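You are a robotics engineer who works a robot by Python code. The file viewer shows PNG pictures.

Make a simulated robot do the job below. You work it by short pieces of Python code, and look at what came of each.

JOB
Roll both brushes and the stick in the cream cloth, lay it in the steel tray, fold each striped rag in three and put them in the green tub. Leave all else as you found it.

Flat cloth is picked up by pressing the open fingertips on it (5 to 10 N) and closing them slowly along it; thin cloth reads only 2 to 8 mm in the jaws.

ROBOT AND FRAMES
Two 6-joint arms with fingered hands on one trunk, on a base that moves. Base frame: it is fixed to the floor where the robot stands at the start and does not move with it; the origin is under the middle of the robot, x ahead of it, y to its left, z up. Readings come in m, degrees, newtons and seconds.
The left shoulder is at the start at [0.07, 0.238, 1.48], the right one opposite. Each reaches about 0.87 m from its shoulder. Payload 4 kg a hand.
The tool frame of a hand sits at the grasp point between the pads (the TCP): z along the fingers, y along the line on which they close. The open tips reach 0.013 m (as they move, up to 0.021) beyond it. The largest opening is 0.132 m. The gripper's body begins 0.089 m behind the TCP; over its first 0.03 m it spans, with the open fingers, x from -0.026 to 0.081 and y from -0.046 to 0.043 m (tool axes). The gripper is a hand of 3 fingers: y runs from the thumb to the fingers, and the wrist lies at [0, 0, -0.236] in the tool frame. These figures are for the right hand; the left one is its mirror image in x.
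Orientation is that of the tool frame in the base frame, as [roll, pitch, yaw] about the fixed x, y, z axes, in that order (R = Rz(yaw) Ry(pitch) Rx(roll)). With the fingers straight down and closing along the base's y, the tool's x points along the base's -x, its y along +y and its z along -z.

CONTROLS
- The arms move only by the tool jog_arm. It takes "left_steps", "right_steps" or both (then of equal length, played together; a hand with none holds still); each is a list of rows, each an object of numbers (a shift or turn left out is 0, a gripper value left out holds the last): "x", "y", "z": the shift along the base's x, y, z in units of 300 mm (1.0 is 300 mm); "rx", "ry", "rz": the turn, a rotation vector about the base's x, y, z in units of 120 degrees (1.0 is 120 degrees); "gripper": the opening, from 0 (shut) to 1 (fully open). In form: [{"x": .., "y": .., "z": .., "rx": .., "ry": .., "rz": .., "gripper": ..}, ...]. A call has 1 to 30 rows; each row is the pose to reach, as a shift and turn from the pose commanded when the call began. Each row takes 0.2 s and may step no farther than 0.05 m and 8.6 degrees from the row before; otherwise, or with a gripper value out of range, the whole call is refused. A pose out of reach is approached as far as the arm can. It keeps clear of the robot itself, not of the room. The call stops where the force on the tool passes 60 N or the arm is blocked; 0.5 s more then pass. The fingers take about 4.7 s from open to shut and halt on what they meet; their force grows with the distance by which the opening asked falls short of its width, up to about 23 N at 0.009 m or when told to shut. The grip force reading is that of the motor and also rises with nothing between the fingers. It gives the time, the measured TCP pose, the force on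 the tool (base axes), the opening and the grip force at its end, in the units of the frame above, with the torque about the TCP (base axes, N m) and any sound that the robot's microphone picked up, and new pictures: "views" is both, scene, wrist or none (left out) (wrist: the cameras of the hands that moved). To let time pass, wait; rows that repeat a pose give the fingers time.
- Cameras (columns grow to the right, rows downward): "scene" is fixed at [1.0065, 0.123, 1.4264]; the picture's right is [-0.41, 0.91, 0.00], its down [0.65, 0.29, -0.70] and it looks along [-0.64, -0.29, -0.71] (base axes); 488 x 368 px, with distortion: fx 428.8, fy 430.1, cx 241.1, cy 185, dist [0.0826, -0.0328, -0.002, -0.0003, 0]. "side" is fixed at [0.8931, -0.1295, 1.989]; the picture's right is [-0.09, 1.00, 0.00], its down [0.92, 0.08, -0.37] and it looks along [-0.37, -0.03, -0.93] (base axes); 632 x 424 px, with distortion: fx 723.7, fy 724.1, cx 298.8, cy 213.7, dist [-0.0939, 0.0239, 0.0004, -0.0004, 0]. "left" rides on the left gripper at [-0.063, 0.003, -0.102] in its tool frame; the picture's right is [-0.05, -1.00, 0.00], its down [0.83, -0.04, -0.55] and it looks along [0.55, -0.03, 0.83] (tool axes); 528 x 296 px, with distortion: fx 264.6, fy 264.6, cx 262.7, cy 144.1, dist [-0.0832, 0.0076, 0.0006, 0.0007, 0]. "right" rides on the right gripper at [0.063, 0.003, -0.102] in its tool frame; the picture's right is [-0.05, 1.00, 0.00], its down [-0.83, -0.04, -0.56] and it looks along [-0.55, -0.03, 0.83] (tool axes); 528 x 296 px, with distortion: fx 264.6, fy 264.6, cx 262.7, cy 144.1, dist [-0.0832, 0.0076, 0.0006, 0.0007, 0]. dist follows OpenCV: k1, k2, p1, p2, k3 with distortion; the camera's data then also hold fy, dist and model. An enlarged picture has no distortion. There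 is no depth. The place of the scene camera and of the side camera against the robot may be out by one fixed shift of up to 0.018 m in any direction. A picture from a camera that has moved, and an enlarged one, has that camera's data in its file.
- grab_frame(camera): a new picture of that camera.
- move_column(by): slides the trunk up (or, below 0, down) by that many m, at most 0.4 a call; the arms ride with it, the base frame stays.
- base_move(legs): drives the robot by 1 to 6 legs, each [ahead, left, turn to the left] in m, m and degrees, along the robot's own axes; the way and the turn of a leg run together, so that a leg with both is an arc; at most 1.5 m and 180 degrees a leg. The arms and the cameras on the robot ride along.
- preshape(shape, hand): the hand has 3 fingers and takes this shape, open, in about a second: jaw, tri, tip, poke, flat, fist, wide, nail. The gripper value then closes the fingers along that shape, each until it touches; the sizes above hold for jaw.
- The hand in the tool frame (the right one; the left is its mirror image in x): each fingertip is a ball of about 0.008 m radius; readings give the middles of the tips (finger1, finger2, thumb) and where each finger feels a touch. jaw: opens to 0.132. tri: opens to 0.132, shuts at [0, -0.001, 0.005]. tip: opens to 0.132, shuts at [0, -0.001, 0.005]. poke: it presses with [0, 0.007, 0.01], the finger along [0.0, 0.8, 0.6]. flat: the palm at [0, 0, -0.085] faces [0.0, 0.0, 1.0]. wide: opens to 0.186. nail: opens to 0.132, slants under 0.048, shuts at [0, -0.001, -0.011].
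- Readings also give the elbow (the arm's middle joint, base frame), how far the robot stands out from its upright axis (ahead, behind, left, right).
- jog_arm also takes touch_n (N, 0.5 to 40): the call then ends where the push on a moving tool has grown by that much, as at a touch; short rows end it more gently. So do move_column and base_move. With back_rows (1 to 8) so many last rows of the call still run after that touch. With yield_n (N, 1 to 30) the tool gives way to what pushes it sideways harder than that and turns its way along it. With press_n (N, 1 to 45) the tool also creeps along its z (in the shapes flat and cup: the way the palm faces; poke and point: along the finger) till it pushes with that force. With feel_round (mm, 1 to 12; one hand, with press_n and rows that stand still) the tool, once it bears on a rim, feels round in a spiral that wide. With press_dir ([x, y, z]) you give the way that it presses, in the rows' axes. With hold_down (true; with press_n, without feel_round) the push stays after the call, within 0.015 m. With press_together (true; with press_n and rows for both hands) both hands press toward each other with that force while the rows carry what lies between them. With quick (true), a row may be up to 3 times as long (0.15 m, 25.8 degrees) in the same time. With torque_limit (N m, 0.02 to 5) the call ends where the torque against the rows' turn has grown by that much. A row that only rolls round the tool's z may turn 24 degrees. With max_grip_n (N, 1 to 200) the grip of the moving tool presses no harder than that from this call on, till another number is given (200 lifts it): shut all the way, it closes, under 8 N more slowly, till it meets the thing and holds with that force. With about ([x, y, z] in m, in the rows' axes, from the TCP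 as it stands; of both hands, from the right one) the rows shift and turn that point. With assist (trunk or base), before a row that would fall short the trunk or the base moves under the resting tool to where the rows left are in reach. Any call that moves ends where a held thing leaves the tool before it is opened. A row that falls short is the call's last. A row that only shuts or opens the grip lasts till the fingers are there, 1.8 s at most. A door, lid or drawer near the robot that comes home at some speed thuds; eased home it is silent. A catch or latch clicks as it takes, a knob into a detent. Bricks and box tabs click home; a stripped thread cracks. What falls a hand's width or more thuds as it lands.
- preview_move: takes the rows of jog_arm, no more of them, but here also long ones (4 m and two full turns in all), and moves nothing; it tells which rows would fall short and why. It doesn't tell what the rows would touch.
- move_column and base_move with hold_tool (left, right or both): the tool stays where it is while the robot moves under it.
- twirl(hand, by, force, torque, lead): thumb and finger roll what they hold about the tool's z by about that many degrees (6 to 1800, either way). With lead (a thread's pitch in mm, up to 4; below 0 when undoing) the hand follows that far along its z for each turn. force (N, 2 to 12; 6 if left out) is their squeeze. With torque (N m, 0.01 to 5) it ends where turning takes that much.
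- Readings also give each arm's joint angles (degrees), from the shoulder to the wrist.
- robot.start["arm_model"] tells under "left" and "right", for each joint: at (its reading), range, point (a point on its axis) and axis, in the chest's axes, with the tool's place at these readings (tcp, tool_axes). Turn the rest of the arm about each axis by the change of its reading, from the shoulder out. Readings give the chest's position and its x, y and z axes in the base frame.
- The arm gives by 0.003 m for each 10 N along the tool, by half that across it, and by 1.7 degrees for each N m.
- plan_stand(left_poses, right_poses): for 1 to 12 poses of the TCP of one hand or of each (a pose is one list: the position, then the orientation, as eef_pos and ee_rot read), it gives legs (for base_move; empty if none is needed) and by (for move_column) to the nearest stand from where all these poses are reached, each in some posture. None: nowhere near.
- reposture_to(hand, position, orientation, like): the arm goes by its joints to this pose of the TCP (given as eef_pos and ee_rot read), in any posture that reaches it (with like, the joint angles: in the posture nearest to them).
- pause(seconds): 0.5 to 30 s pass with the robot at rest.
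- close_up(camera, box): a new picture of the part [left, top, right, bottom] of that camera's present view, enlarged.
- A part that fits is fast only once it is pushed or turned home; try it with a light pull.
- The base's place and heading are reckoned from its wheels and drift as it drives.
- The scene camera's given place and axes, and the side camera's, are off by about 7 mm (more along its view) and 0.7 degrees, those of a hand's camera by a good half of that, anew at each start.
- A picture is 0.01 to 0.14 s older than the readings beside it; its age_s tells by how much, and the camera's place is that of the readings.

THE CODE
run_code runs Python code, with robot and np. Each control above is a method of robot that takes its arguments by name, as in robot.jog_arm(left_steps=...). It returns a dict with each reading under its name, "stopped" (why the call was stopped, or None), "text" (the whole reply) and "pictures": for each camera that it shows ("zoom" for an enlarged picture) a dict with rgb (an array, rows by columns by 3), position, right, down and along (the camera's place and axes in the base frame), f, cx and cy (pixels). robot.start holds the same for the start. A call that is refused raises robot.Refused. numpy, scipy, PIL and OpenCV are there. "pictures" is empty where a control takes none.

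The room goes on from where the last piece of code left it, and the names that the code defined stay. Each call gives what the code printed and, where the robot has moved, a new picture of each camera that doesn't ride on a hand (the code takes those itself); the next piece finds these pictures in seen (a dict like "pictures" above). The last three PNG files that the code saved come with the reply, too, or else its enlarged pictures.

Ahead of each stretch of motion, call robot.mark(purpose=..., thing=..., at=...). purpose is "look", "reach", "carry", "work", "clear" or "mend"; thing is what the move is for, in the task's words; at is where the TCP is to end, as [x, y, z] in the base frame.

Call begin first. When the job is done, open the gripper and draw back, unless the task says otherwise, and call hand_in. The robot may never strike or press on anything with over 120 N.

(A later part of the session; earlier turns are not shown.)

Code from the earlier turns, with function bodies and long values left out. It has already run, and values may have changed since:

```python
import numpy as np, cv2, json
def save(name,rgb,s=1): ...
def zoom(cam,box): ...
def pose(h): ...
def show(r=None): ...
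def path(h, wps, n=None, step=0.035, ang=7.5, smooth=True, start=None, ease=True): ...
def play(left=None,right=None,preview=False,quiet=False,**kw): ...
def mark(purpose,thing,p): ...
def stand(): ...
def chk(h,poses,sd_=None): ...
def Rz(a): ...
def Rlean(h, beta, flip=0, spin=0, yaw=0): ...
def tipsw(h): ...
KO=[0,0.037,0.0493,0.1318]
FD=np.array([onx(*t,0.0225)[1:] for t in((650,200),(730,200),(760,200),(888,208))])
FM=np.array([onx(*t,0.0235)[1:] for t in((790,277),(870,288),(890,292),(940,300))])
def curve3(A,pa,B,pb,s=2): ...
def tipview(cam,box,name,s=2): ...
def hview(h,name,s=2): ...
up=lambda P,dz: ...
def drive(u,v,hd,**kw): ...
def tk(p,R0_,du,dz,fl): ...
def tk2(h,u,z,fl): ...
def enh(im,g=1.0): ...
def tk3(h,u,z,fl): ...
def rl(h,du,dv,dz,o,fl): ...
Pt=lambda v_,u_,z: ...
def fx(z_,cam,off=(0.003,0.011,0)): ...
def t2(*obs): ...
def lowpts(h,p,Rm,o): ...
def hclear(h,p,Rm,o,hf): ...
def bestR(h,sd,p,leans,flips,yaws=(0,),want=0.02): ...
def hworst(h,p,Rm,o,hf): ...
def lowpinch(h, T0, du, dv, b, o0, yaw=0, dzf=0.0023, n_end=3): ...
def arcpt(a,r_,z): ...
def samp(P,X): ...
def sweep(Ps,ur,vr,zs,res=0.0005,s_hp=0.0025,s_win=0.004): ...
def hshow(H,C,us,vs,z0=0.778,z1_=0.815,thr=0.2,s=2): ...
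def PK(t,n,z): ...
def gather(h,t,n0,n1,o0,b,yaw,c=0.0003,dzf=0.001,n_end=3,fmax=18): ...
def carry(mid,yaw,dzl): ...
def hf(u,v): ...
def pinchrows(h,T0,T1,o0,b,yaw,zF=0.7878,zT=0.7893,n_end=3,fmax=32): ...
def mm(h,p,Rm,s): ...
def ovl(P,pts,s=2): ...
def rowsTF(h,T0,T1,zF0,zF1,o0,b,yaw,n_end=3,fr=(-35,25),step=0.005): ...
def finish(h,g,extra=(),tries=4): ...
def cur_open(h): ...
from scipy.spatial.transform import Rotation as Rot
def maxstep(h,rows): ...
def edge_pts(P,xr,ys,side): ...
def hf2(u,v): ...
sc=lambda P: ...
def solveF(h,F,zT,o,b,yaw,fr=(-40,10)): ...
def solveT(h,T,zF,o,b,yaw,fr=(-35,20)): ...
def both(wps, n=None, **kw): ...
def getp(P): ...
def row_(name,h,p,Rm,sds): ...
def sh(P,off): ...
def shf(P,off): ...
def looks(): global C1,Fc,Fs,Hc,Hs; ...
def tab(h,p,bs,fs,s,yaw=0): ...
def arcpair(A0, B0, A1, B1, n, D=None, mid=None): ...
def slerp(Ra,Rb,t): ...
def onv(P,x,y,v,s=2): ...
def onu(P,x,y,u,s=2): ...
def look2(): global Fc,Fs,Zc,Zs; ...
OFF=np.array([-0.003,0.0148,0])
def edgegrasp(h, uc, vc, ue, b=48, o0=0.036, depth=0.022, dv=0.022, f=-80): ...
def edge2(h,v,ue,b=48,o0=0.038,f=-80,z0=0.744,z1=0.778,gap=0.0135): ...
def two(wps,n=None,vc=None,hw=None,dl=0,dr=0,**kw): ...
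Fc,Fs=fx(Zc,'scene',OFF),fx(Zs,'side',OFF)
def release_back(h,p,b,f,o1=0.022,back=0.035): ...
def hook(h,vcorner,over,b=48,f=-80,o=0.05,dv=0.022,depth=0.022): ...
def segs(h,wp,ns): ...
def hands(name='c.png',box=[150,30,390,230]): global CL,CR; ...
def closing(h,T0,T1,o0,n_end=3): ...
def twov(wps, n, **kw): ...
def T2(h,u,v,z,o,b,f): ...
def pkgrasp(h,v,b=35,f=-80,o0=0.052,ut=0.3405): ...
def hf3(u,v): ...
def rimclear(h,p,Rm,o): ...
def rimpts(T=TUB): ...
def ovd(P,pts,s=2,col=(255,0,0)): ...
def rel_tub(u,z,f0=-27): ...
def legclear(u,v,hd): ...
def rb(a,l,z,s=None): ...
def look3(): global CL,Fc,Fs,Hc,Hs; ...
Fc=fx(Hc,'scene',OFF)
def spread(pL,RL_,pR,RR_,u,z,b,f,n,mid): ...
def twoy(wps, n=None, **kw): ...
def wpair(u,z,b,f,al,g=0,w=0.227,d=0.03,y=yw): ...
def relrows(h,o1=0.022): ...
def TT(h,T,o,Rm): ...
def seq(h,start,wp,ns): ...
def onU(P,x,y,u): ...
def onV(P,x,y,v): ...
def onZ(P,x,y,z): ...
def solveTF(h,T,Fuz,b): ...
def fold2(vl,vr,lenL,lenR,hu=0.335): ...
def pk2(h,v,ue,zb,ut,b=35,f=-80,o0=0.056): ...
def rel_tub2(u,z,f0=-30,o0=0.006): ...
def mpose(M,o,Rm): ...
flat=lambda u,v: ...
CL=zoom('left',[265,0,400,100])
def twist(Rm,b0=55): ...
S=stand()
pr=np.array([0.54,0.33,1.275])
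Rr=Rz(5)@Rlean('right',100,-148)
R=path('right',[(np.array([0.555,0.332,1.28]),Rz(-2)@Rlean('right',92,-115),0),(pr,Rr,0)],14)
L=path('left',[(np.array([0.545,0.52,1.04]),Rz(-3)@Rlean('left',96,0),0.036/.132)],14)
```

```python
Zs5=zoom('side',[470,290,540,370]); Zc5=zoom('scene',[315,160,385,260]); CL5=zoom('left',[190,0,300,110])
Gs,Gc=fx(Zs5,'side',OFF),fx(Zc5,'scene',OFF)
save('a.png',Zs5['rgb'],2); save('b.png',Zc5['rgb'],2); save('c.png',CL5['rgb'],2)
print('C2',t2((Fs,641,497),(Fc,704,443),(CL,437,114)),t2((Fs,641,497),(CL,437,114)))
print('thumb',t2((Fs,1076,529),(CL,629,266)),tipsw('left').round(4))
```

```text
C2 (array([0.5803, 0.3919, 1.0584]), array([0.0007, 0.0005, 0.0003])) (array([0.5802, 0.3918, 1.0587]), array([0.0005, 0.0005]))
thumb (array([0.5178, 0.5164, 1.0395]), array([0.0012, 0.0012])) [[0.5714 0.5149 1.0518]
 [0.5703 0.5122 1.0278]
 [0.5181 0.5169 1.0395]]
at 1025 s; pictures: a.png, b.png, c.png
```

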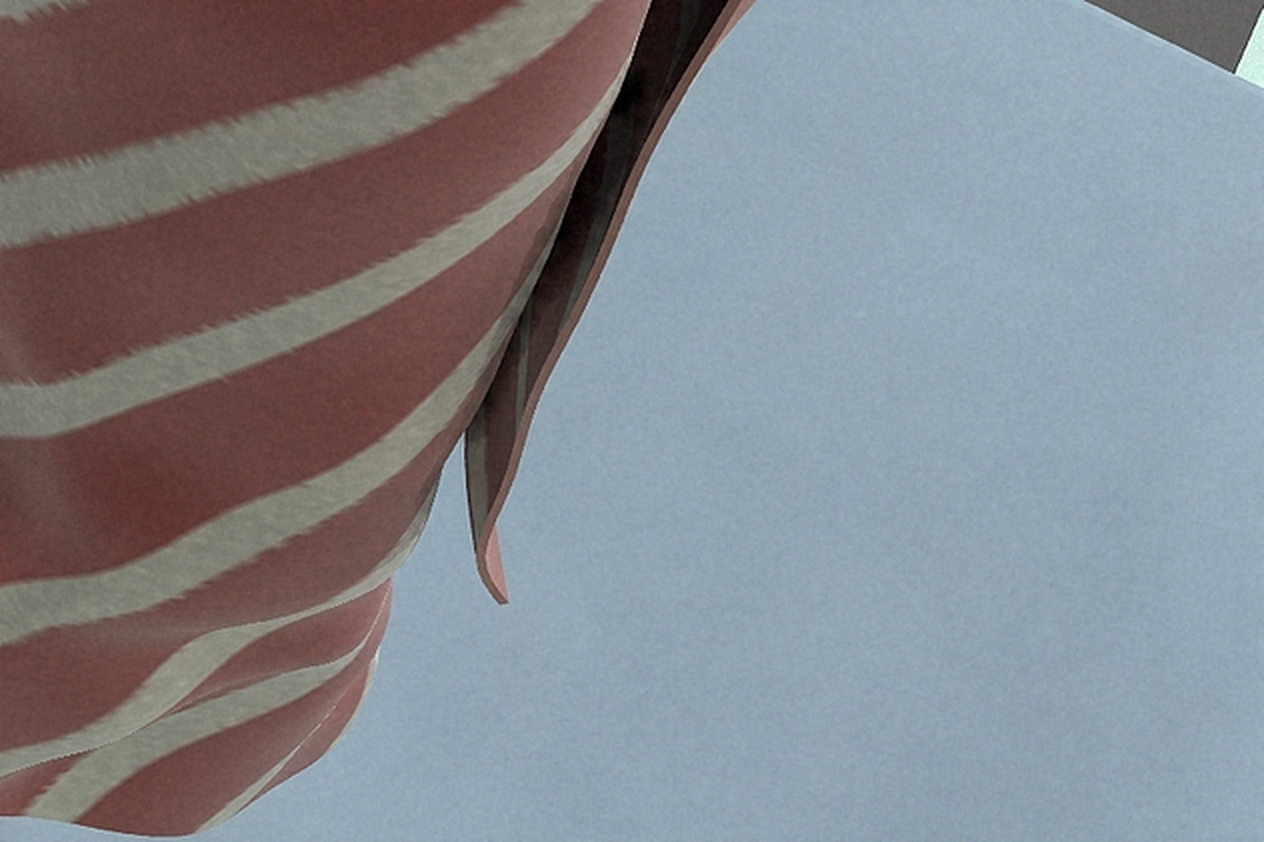

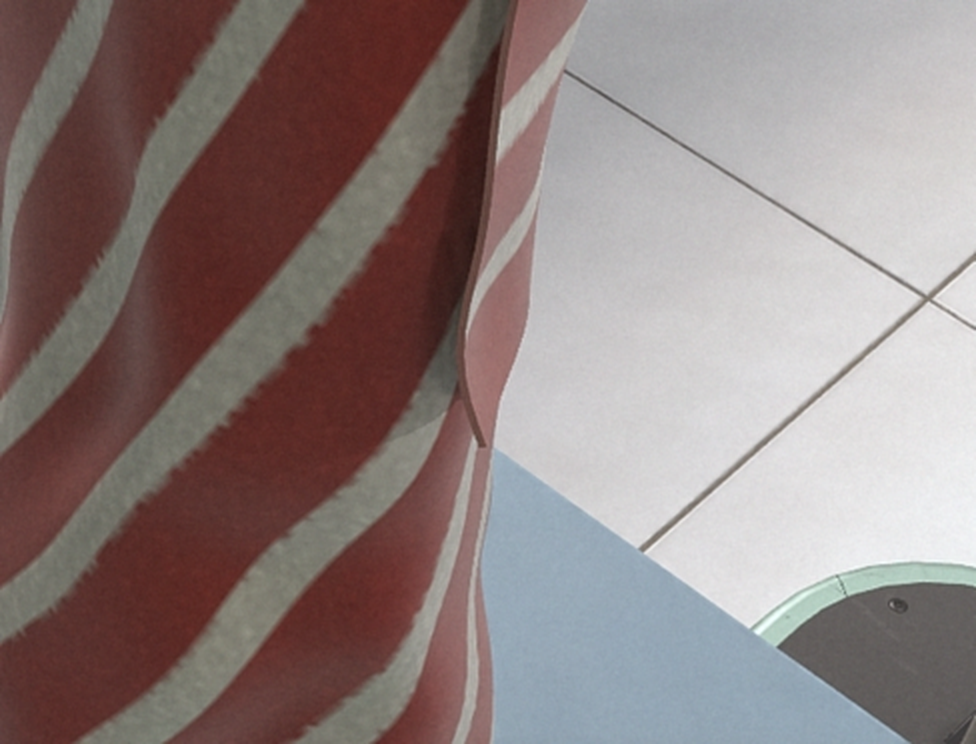

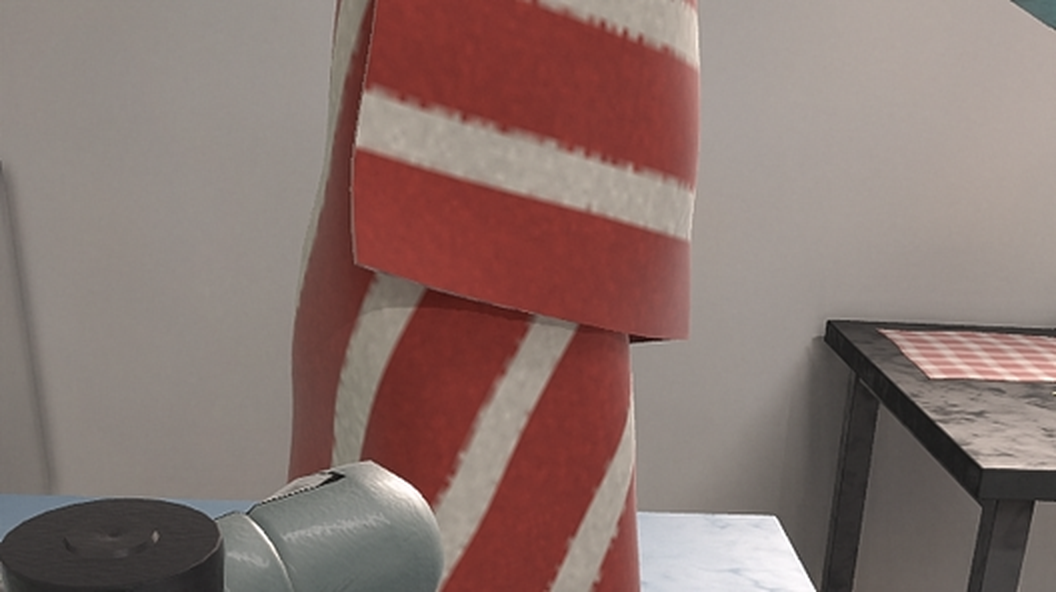

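```python
print('bottom edge',curve3(CL5,[(355,264),(400,279),(450,293),(520,311),(600,328),(660,338)],Gc,[(483,446),(495,420),(508,375),(522,335),(530,290),(535,200)]).round(4))
print('s9',t2((CL5,355,150),(Gc,470,315)),t2((CL5,364,87),(Gc,479,277)))
print('s9 line',curve3(CL5,[(420,167),(500,188),(580,210)],Gc,[(470,315),(495,280),(520,245),(535,215),(541,185)]).round(4))
print('short edge',curve3(Gs,[(505,603),(483,555),(520,440),(560,350),(610,240)],Gc,[(483,446),(462,380),(466,320),(483,240),(497,130),(512,0)]).round(4))
print('lobe stripe A',curve3(CL5,[(402,278),(375,340),(358,400),(348,460)],Gc,[(450,370),(415,440),(350,500),(280,560),(230,630),(170,700),(120,744)]).round(4))
print('lobe stripe B',curve3(CL5,[(555,322),(520,380),(480,450)],Gc,[(471,450),(460,520),(430,600),(400,680),(350,725)]).round(4))
print('lobe by side',curve3(Gs,[(490,350),(440,425),(380,470),(300,505),(200,555)],Gc,[(450,370),(415,440),(350,500),(280,560),(230,630),(170,700),(120,744)]).round(4))
print('lobe4',curve3(Gs,[(600,125),(540,180),(440,240),(300,315)],Gc,[(490,20),(420,135),(330,250),(230,370),(130,490),(50,590)]).round(4))
```

```text
bottom edge [[0.582  0.3904 1.0571 0.    ]
 [0.575  0.3875 1.0547 0.    ]
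 [0.5669 0.3836 1.0522 0.    ]
 [0.555  0.3781 1.0488 0.    ]
 [0.5404 0.3697 1.045  0.    ]
 [0.5285 0.3619 1.0422 0.    ]]
s9 (array([0.581 , 0.3822, 1.0748]), array([0.0017, 0.0017])) (array([0.5801, 0.3818, 1.0833]), array([0.0006, 0.0006]))
s9 line [[0.572  0.3789 1.0713 0.    ]
 [0.5589 0.3752 1.0683 0.    ]
 [0.5448 0.3697 1.0649 0.    ]]
short edge [[0.5881 0.3871 1.0774 0.    ]
 [0.5815 0.3836 1.0694 0.    ]
 [0.5762 0.3778 1.1005 0.    ]
 [0.5736 0.3737 1.1275 0.0006]
 [0.5598 0.3714 1.1191 0.0057]]
lobe stripe A [[0.5755 0.378  1.0534 0.    ]
 [0.5804 0.3775 1.0427 0.0001]
 [0.5844 0.3732 1.031  0.0001]
 [0.5873 0.3681 1.0183 0.    ]]
lobe stripe B [[0.5571 0.3791 1.0401 0.011 ]
 [0.5588 0.3781 1.0332 0.0054]
 [0.562  0.3788 1.024  0.    ]]
lobe by side [[0.5529 0.3736 1.039  0.007 ]
 [0.563  0.3742 1.0454 0.0021]
 [0.567  0.3724 1.0357 0.    ]
 [0.5706 0.3672 1.0174 0.    ]
 [0.5775 0.3603 0.9996 0.    ]]
lobe4 [[0.5448 0.3644 1.1029 0.0098]
 [0.5514 0.3635 1.1047 0.0052]
 [0.5578 0.3601 1.0992 0.0001]
 [0.5634 0.3523 1.0663 0.0001]]
at 1025 s; pictures: none, as the robot has not moved
```

```python
Zs6=zoom('side',[470,230,560,350]); Zc6=zoom('scene',[335,0,425,170]); Gs6,Gc6=fx(Zs6,'side',OFF),fx(Zc6,'scene',OFF)
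save('a.png',Zs6['rgb'],2); save('b.png',Zc6['rgb'],2)
Es=[(780,25),(795,80),(790,150),(770,190),(740,232),(705,285),(680,340),(660,385),(645,430),(633,470),(641,497)]
Ec=[(797,15),(790,50),(765,115),(747,180),(731,245),(717,300),(708,350),(703,400),(704,443)]
print(curve3(Fc,Ec,Fs,Es).round(4))
print('lobe s3',curve3(Fc,[(733,55),(700,115),(660,180),(620,255),(590,315)],Fs,[(702,180),(690,225),(650,275),(590,310),(500,338),(400,360),(290,373)]).round(4))
print('lobe s4',curve3(Fc,[(728,185),(700,230),(665,280),(630,345),(590,410)],Fs,[(672,305),(620,355),(550,392),(470,425),(380,445),(285,460)]).round(4))
```

```text
[[0.5349 0.3581 1.262  0.    ]
 [0.5419 0.3629 1.2511 0.0001]
 [0.5516 0.3643 1.2261 0.0001]
 [0.5562 0.3658 1.1966 0.    ]
 [0.562  0.3691 1.1656 0.0001]
 [0.5689 0.3728 1.1383 0.0001]
 [0.5736 0.3773 1.1112 0.0001]
 [0.5762 0.3829 1.0809 0.    ]
 [0.5794 0.3918 1.057  0.0003]]
lobe s3 [[0.5581 0.3469 1.2485 0.0001]
 [0.5758 0.348  1.2284 0.0001]
 [0.5841 0.3396 1.1963 0.0002]
 [0.5862 0.325  1.147  0.    ]
 [0.5858 0.3105 1.0977 0.0001]]
lobe s4 [[0.5692 0.3614 1.1969 0.003 ]
 [0.5735 0.3584 1.174  0.0001]
 [0.5833 0.3512 1.1455 0.0001]
 [0.588  0.3406 1.0979 0.0001]
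 [0.5912 0.3228 1.0352 0.    ]]
at 1025 s; pictures: a.png, b.png
```

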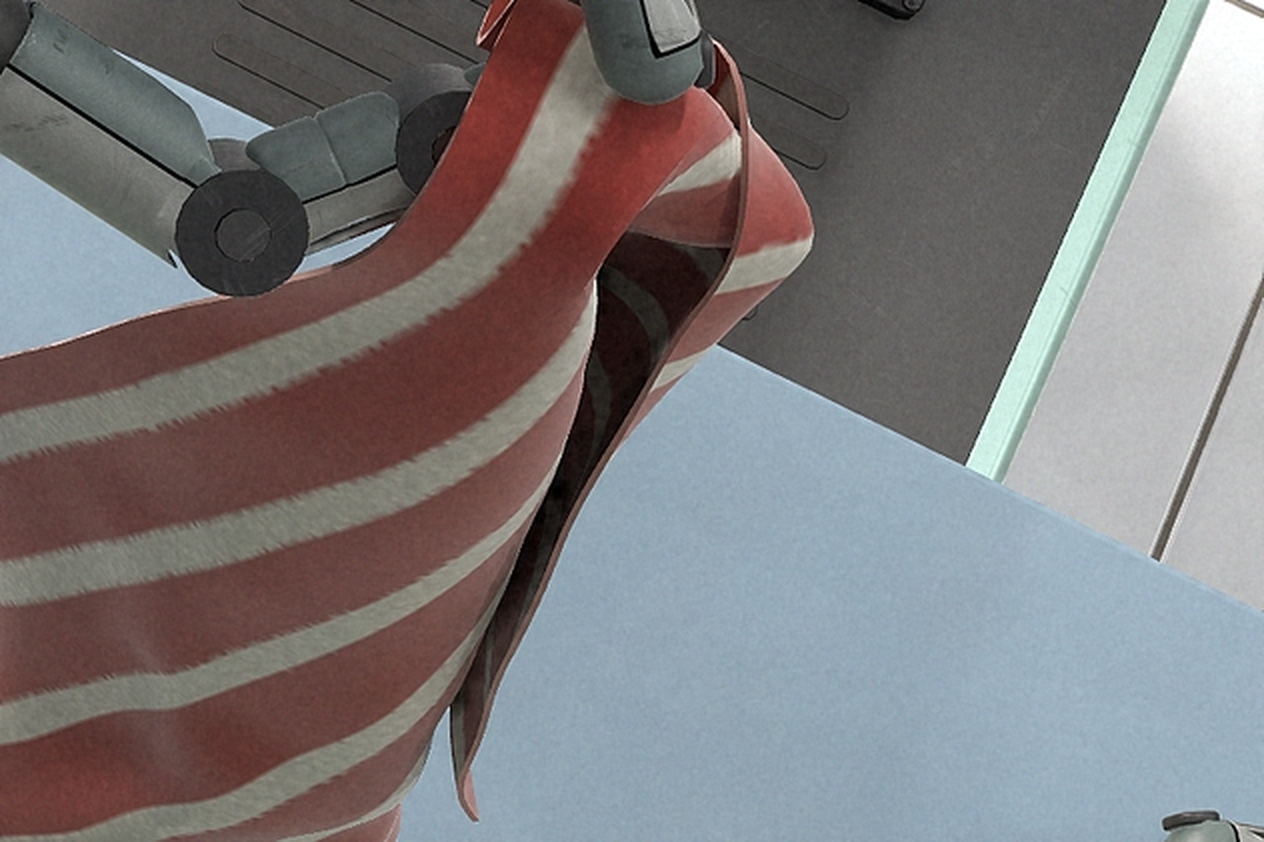

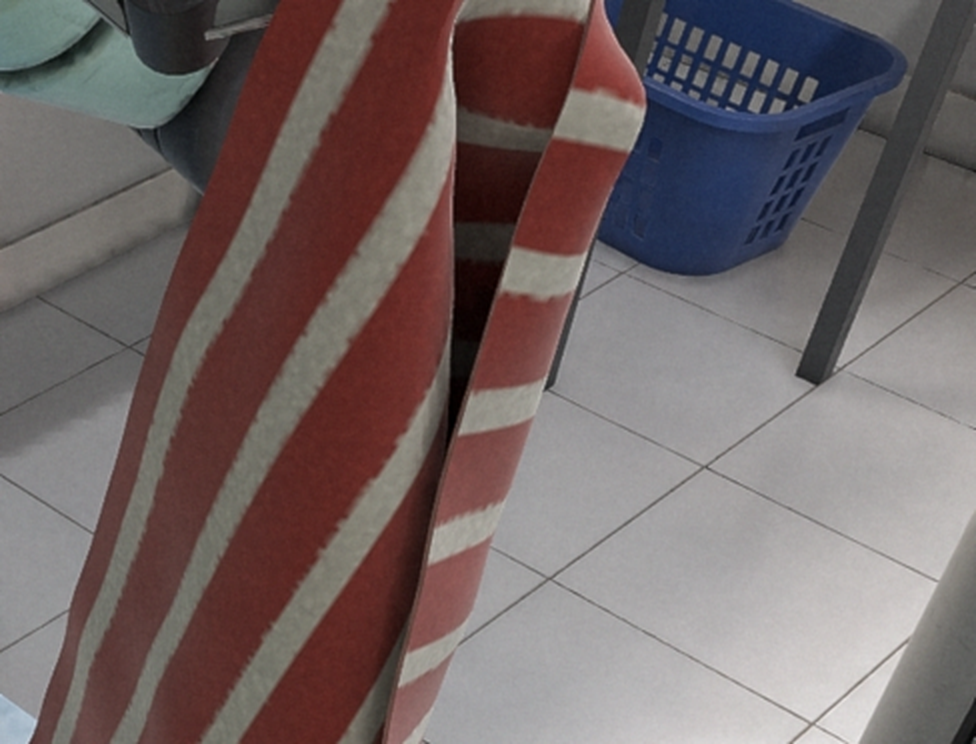

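```python
S=stand(); pR,Rr=pose('right')
for du in (-0.06,-0.09,-0.12):
    print(du,'R',mm('right',pR+[du,0,0],Rr,S),mm('right',pR+[du-0.02,0.055,0],Rr,S))
    for th in (-10,-18,-25):
        print('    ',th,[[mm('left',mpose([0.56+du,v,z],0.036,Rz(th)@Rlean('left',b,0)),Rz(th)@Rlean('left',b,0),S) for v,z in ((0.39,1.02),(0.375,1.075))] for b in (80,90,100)])
print(np.round([np.interp(0.036,KO,FD[:,0]),np.interp(0.036,KO,FD[:,1]),np.interp(0.036,KO,FM[:,0]),np.interp(0.036,KO,FM[:,1])],4),np.round([np.interp(0.01,KO,FD[:,0]),np.interp(0.01,KO,FD[:,1])],4))
```

```text
-0.06 R   66w   57w
     -10 [['  38a', '  16a'], ['  44a', '  24a'], ['  43a', '  24a']]
     -18 [['  26w', '  21w'], ['  32w', '  28a'], ['  30w', '  28a']]
     -25 [['   4w', '  -1w'], ['   7w', '   8w'], ['   4w', '  11w']]
-0.09 R   54r   45r
     -10 [['  34a', '   9a'], ['  42a', '  20a'], ['  41a', '  20a']]
     -18 [['  24w', '  11a'], ['  30w', '  20a'], ['  30w', '  21a']]
     -25 [['  -0w', '  -6w'], ['   5w', '   6w'], ['   4w', '  10w']]
-0.12 R   37r   32r
     -10 [['  31a', '   2a'], ['  39a', '  14a'], ['  38a', '  15a']]
     -18 [['  20w', '   4a'], ['  28w', '  14a'], ['  29w', '  15a']]
     -25 [['  -4w', ' -10w'], ['   3w', '   3w'], ['   3w', '   9w']]
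[ 0.0374 -0.015   0.0462 -0.0457] [ 0.0274 -0.014 ]
at 1025 s; pictures: none, as the robot has not moved
```

```python
pr=np.array([0.52,0.335,1.275]); Rr=Rz(5)@Rlean('right',100,-172); print(twist(Rr,65))
R=path('right',[(pr,Rr,0)],6); print(chk('right',R),maxstep('right',R))
mark('work','red striped rag',pr)
r=play(right=R)
look3()
```

```text
(np.float64(159.99073248908024), np.float64(144.21139239541986))
(0.05, 'wrist', 0) (0.0041, 4.84)
left uvz [0.5452 0.5199 1.0394] z [-0.05 -0.99  0.1 ] y [ 1.   -0.05  0.  ] open 0.0357 gf 0.0 F [2.5 0.8 4.4] q [22.4, 12.4, 0.0, 64.5, 106.7, -98.8, -2.0]
right uvz [0.5198 0.3348 1.275 ] z [-0.11  0.98 -0.17] y [-0.99 -0.08  0.14] open 0.0056 gf 16.0 F [-1.7 -3.6  1. ] q [35.9, 14.5, 0.0, 101.5, 101.8, -98.4, -125.8]
t 1027.3 stopped None chest [0.031 0.411 1.34 ] base [0.1867, 0.3675, -23.3]
  | right joints allow a turn about the tool's z of: [290.0, -40.0]
at 1027 s; pictures: scene, side, a.png, b.png, c.png
```

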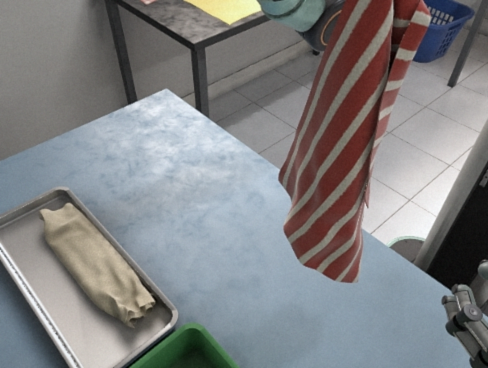

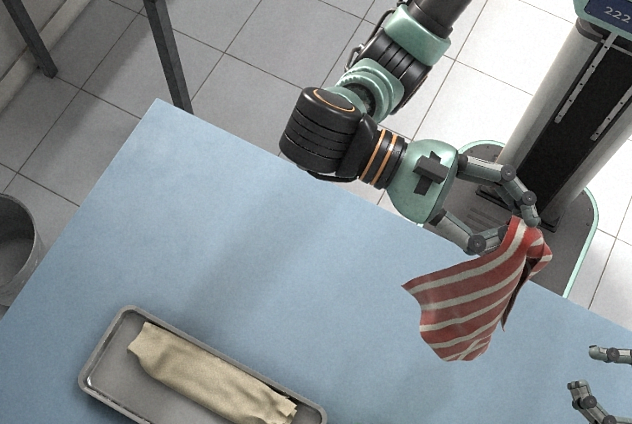

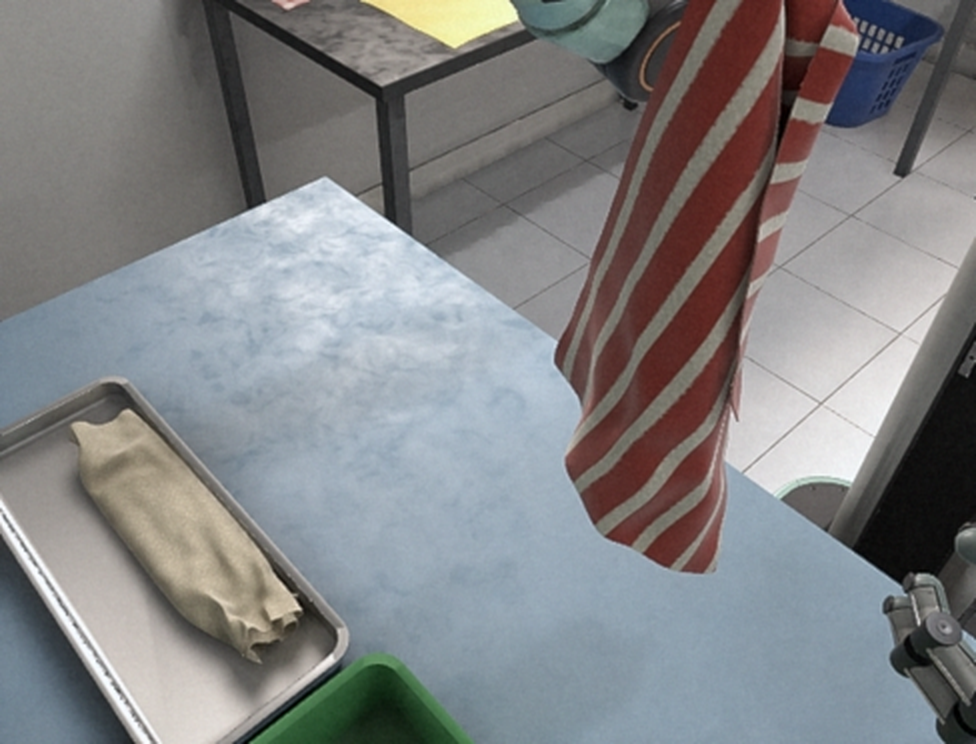

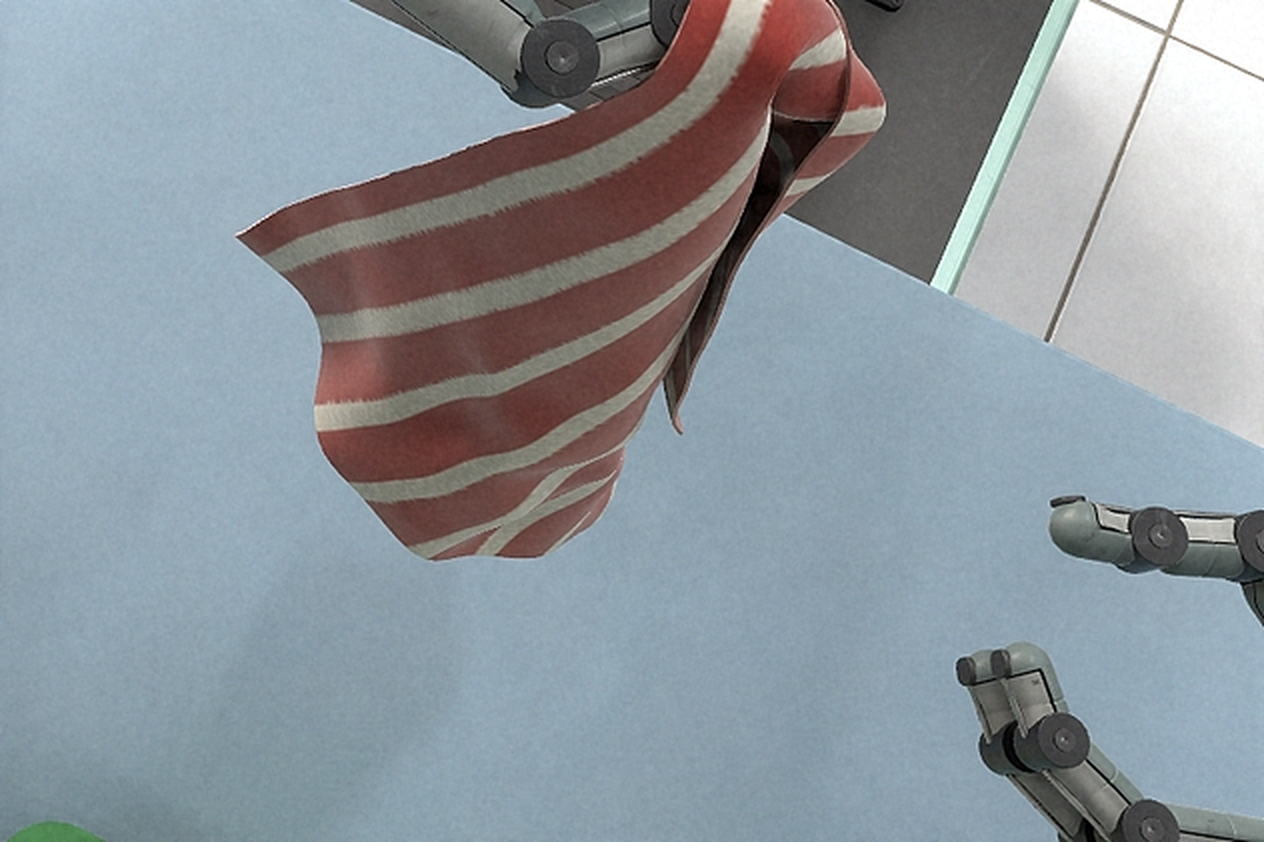

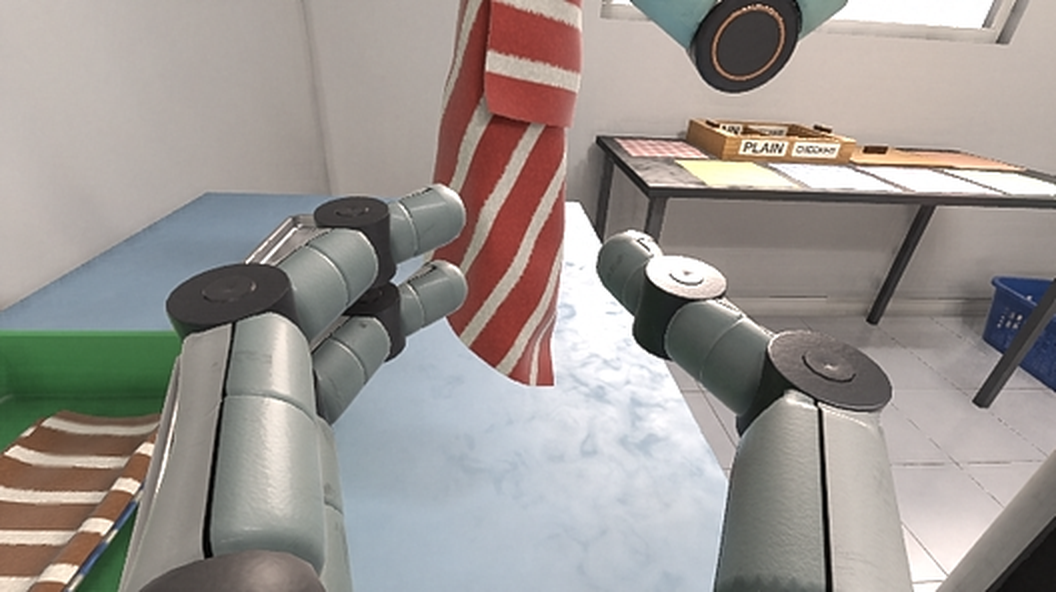

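```python
def look4():
    global Gs,Gc,CL5
    Zs5=zoom('side',[465,275,565,375]); Zc5=zoom('scene',[320,140,420,270]); CL5=zoom('left',[170,0,350,150])
    Gs,Gc=fx(Zs5,'side',OFF),fx(Zc5,'scene',OFF)
    save('a.png',Zs5['rgb'],2); save('b.png',Zc5['rgb'],2); save('c.png',CL5['rgb'],2)
print('C2',t2((Fs,681,434),(Fc,736,421),(CL,490,111)))
print('bottom edge',[onZ(CL,x,y,z) for x,y,z in [(490,111,1.063),(515,119,1.057),(545,125,1.051),(572,126,1.045)]])
print('lobe5',curve3(CL,[(482,112),(468,145),(458,185)],Fc,[(730,370),(712,400),(685,440),(650,480),(605,528)]).round(4))
print('lobe6',curve3(CL,[(537,126),(515,165),(490,210)],Fc,[(727,430),(718,465),(690,505),(660,530),(640,548)]).round(4))
look4()
```

```text
C2 (array([0.5565, 0.3947, 1.0607]), array([0.0002, 0.0009, 0.0011]))
bottom edge [array([0.5555, 0.4071, 1.063 ]), array([0.5434, 0.3856, 1.057 ]), array([0.5257, 0.3607, 1.051 ]), array([0.5044, 0.3207, 1.045 ])]
lobe5 [[0.5598 0.3777 1.0584 0.    ]
 [0.567  0.3755 1.0416 0.0001]
 [0.5729 0.3698 1.0184 0.0001]]
lobe6 [[0.5406 0.3872 1.0472 0.0109]
 [0.5428 0.385  1.0339 0.0006]
 [0.555  0.3901 1.0114 0.    ]]
at 1028 s; pictures: a.png, b.png, c.png
```

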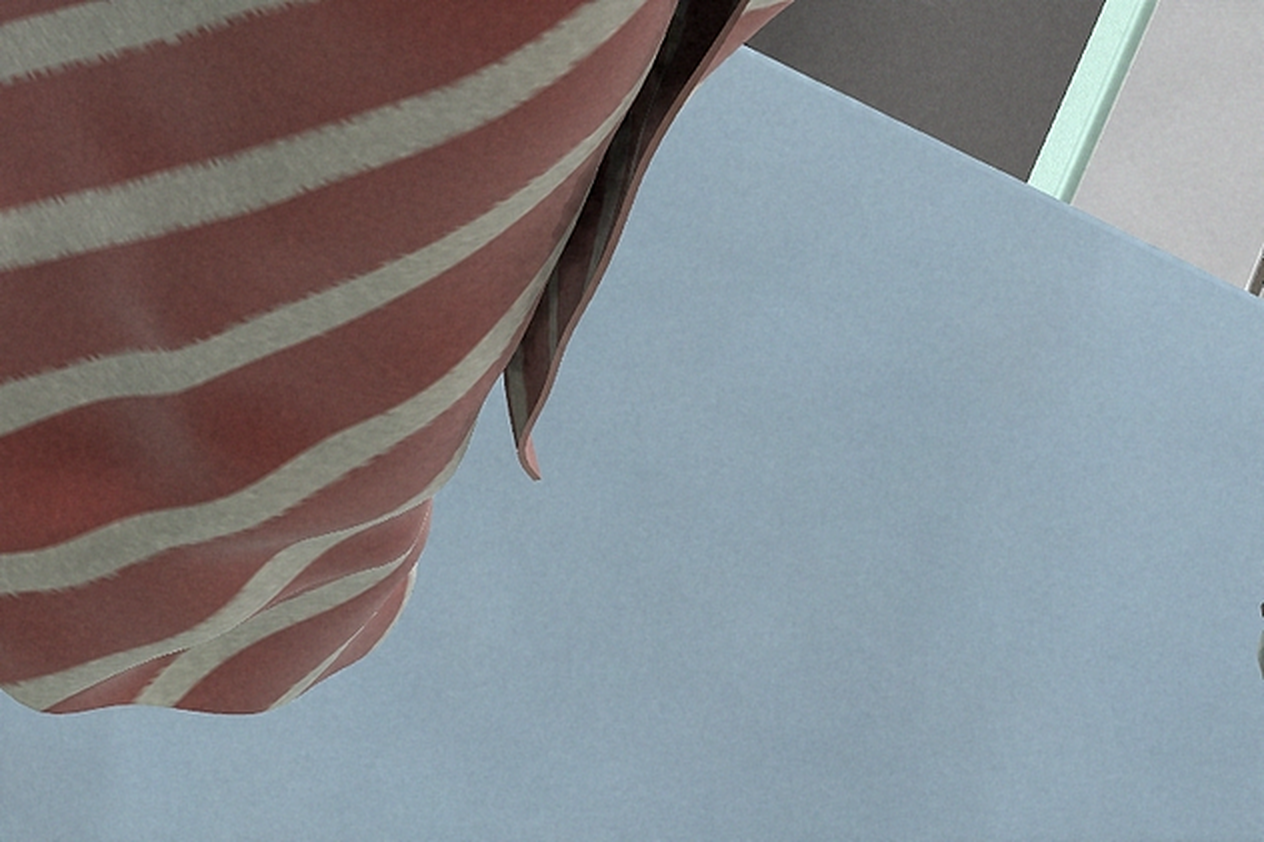

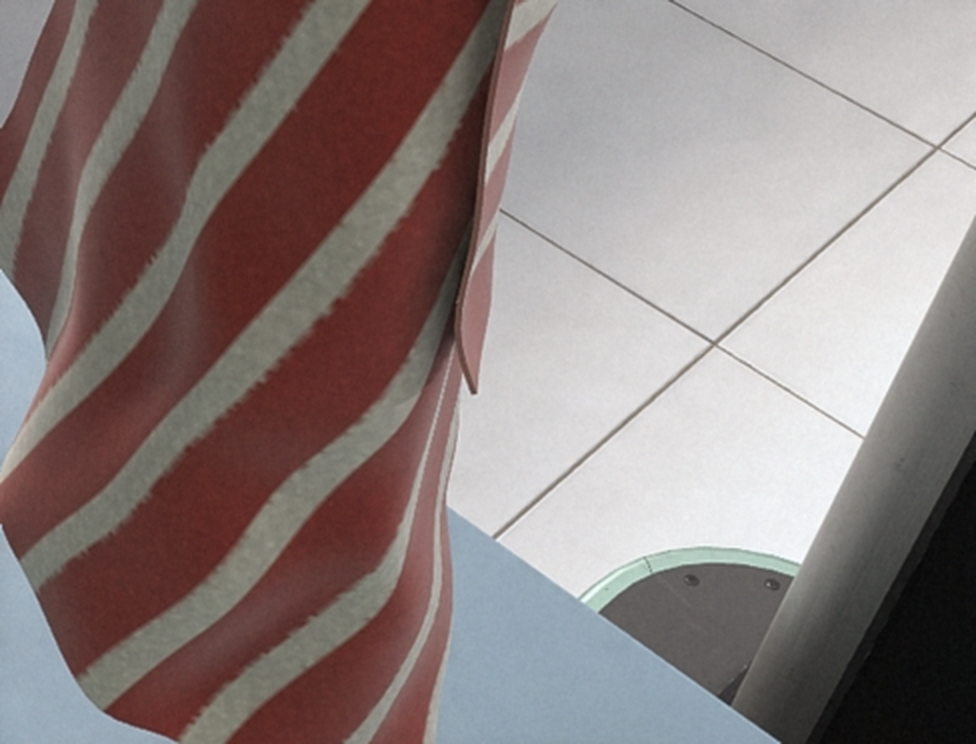

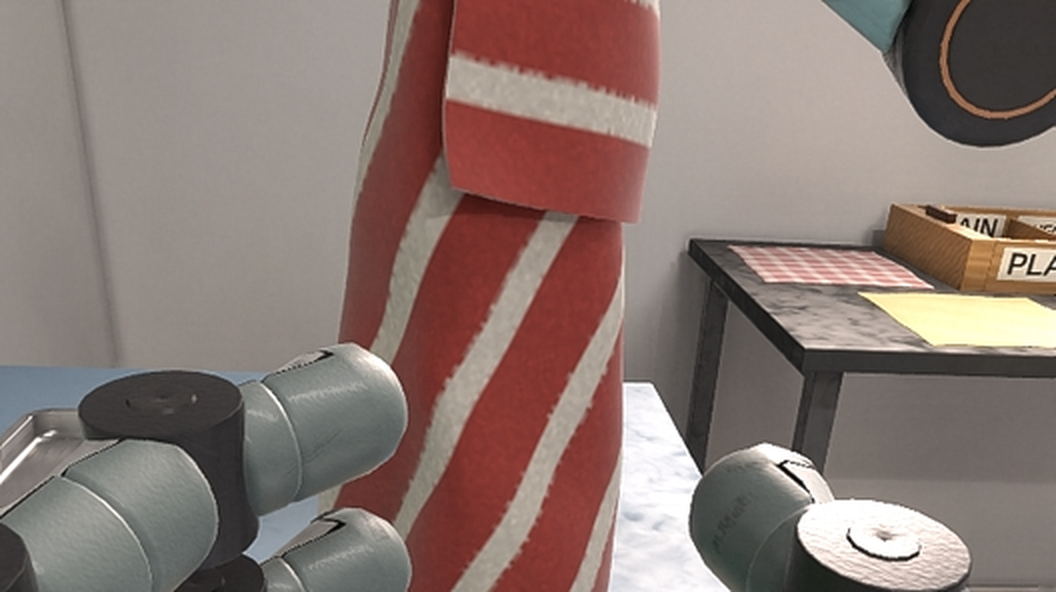

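```python
Rl=Rz(-15)@Rlean('left',92,0); o=0.036
pL=mpose([0.546,0.385,1.021],o,Rl)
L=path('left',[(pL+[0.004,0.04,0],Rl,o/.132),(pL,Rl,o/.132)],8); L+= [L[-1]]*6
pR,Rr=pose('right'); R=[(pR,Rr,0)]*6+path('right',[(pR+[-0.006,0.048,0.002],Rr,0)],8)
print(chk('left',L),chk('right',R),maxstep('left',L))
mark('reach','red striped rag',pL)
r=play(L,R); print(tipsw('left').round(4))
Zs5=zoom('side',[480,270,620,400]); Zc5=zoom('scene',[330,130,470,300]); CL5=zoom('left',[150,0,370,200])
Gs,Gc=fx(Zs5,'side',OFF),fx(Zc5,'scene',OFF)
save('a.png',Zs5['rgb'],2); save('b.png',Zc5['rgb'],2); save('c.png',CL5['rgb'],2)
```

```text
(0.037, 'wrist', 4) (0.06, 'wrist', 13) (0.0182, 2.61)
left uvz [0.5219 0.3967 1.0209] z [-0.26 -0.97  0.04] y [ 0.97 -0.26  0.  ] open 0.0357 gf 0.1 F [2.  1.  4.4] q [26.9, -2.9, 0.0, 58.6, 88.5, -103.8, -4.4]
right uvz [0.5135 0.3832 1.2768] z [-0.11  0.98 -0.17] y [-0.99 -0.08  0.14] open 0.0056 gf 15.9 F [-1.4 -3.8  1.1] q [35.5, 5.0, 0.0, 104.3, 93.0, -100.1, -123.1]
t 1031.2 stopped None chest [0.031 0.411 1.34 ] base [0.1867, 0.3675, -23.3]
  | left joints allow a turn about the tool's z of: [160.0, -170.0]
  | right joints allow a turn about the tool's z of: [290.0, -40.0]
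[[0.5463 0.3859 1.0333]
 [0.5452 0.3848 1.0091]
 [0.4948 0.3996 1.0208]]
at 1031 s; pictures: scene, side, a.png, b.png, c.png
```

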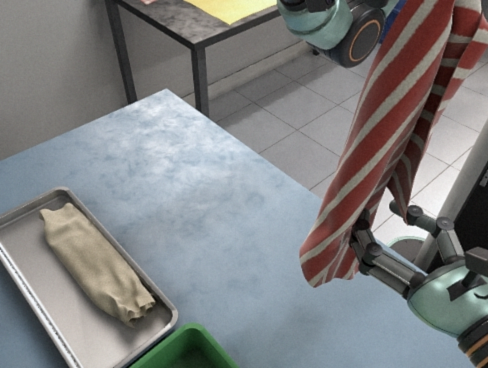

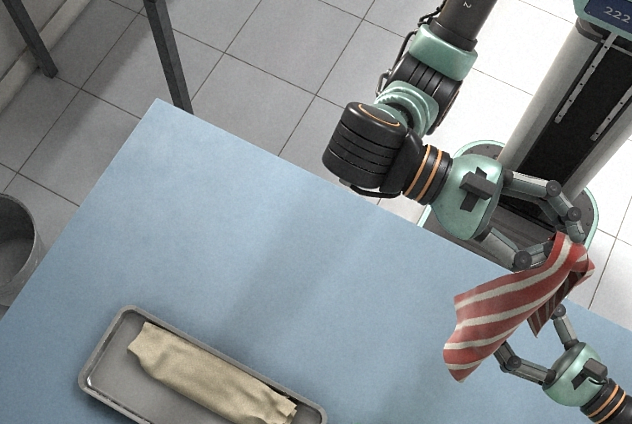

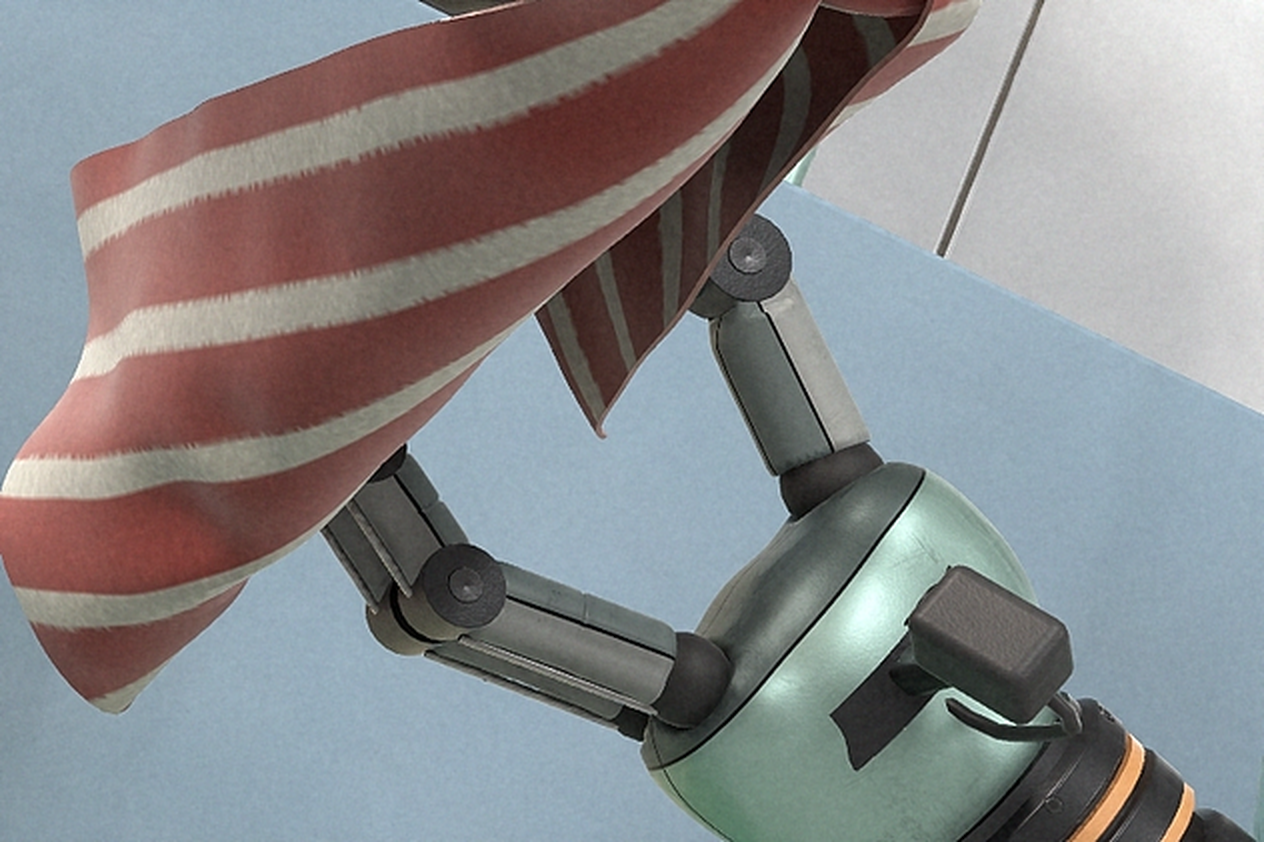

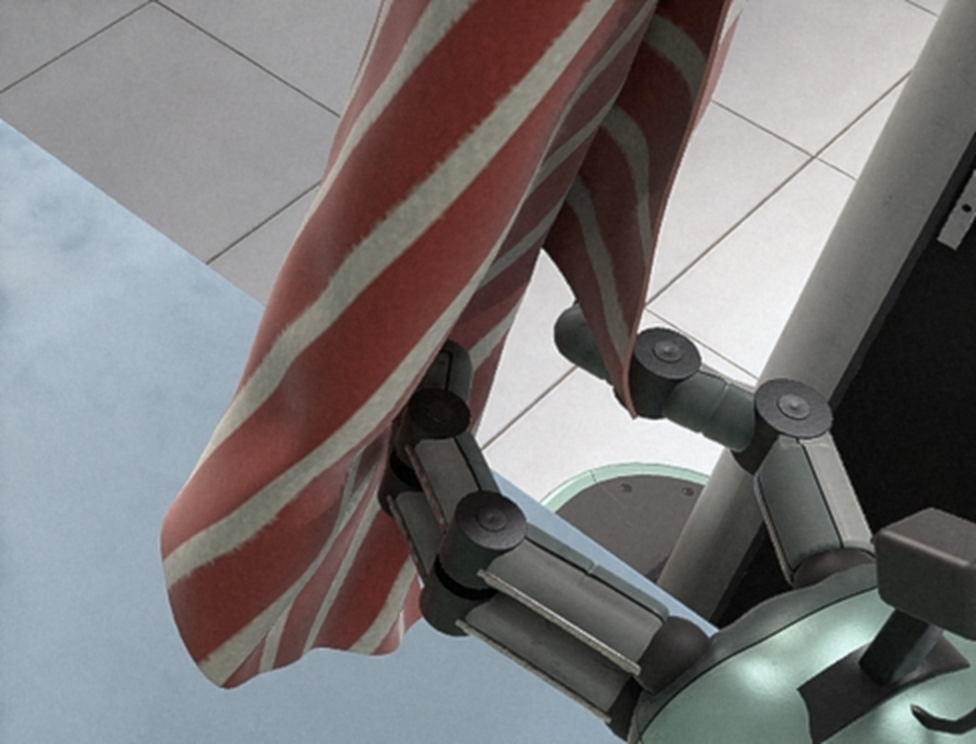

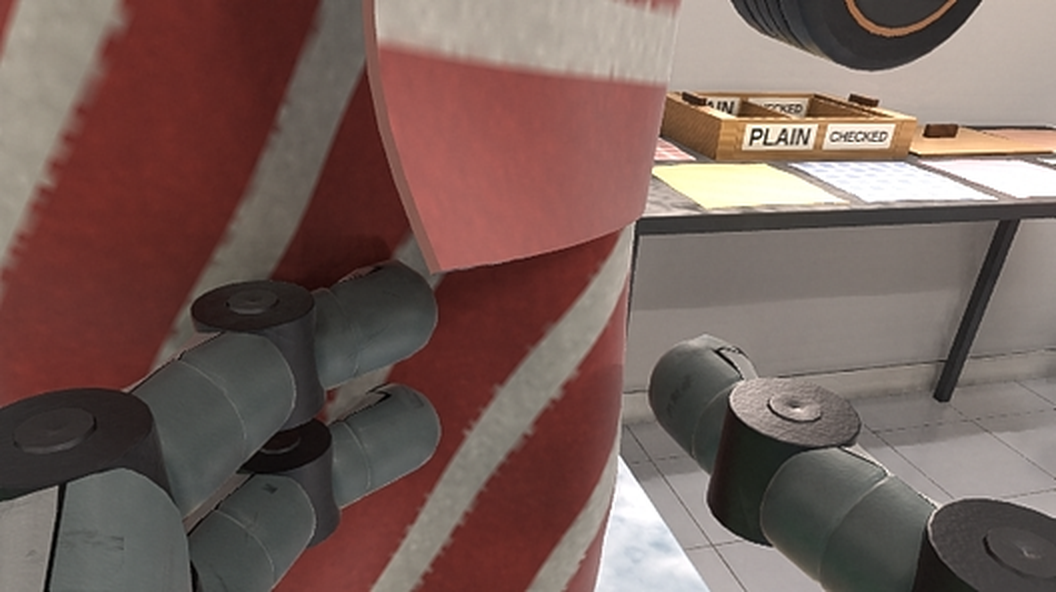

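```python
print('C2',t2((Gs,603,437),(Gc,635,417),(CL5,432,273)),t2((Gs,603,437),(CL5,432,273)))
print('bottom',curve3(CL5,[(432,273),(480,264),(530,253),(580,238),(620,226)],Gc,[(635,417),(615,385),(595,350),(577,300),(560,272),(543,247)]).round(4))
print('short',curve3(Gs,[(603,437),(610,405),(637,365),(685,312),(730,250)],Gc,[(635,417),(627,385),(635,340),(648,285),(660,215),(685,140),(710,80)]).round(4))
print('s9',curve3(CL5,[(380,45),(450,58),(550,73),(620,82)],Gc,[(622,358),(612,330),(600,280),(582,228),(566,195)]).round(4))
```

```text
C2 (array([0.543 , 0.4363, 1.0571]), array([0.0007, 0.0003, 0.0005])) (array([0.5431, 0.436 , 1.0571]), array([0.0006, 0.0006]))
bottom [[0.5425 0.4359 1.0572 0.    ]
 [0.5369 0.4287 1.0553 0.    ]
 [0.5292 0.4192 1.0529 0.    ]
 [0.5202 0.4093 1.0511 0.    ]
 [0.5107 0.3989 1.0493 0.    ]]
short [[0.5475 0.434  1.0682 0.0002]
 [0.5448 0.4306 1.0795 0.    ]
 [0.545  0.4269 1.1078 0.    ]
 [0.5446 0.424  1.1441 0.    ]
 [0.5344 0.4233 1.1521 0.0028]]
s9 [[0.545  0.429  1.074  0.0002]
 [0.5387 0.4234 1.0725 0.    ]
 [0.5261 0.4126 1.0703 0.    ]
 [0.5136 0.401  1.0681 0.    ]]
at 1031 s; pictures: none, as the robot has not moved
```

```python
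import inspect
show()
look4()
print(tipsw('left').round(4)); print(tipsw('right').round(4))
```

```text
left uvz [0.5219 0.3967 1.0209] z [-0.26 -0.97  0.04] y [ 0.97 -0.26  0.  ] open 0.0357 gf 0.1 F [2.  1.  4.4] q [26.9, -2.9, 0.0, 58.6, 88.5, -103.8, -4.4]
right uvz [0.5135 0.3832 1.2768] z [-0.11  0.98 -0.17] y [-0.99 -0.08  0.14] open 0.0056 gf 15.9 F [-1.4 -3.8  1.1] q [35.5, 5.0, 0.0, 104.3, 93.0, -100.1, -123.1]
t 1031.2 stopped None chest [0.031 0.411 1.34 ] base [0.1867, 0.3675, -23.3]
[[0.5463 0.3859 1.0333]
 [0.5452 0.3848 1.0091]
 [0.4948 0.3996 1.0208]]
[[0.5045 0.3849 1.2656]
 [0.5069 0.3874 1.2889]
 [0.5188 0.385  1.2763]]
at 1033 s; pictures: a.png, b.png, c.png
```

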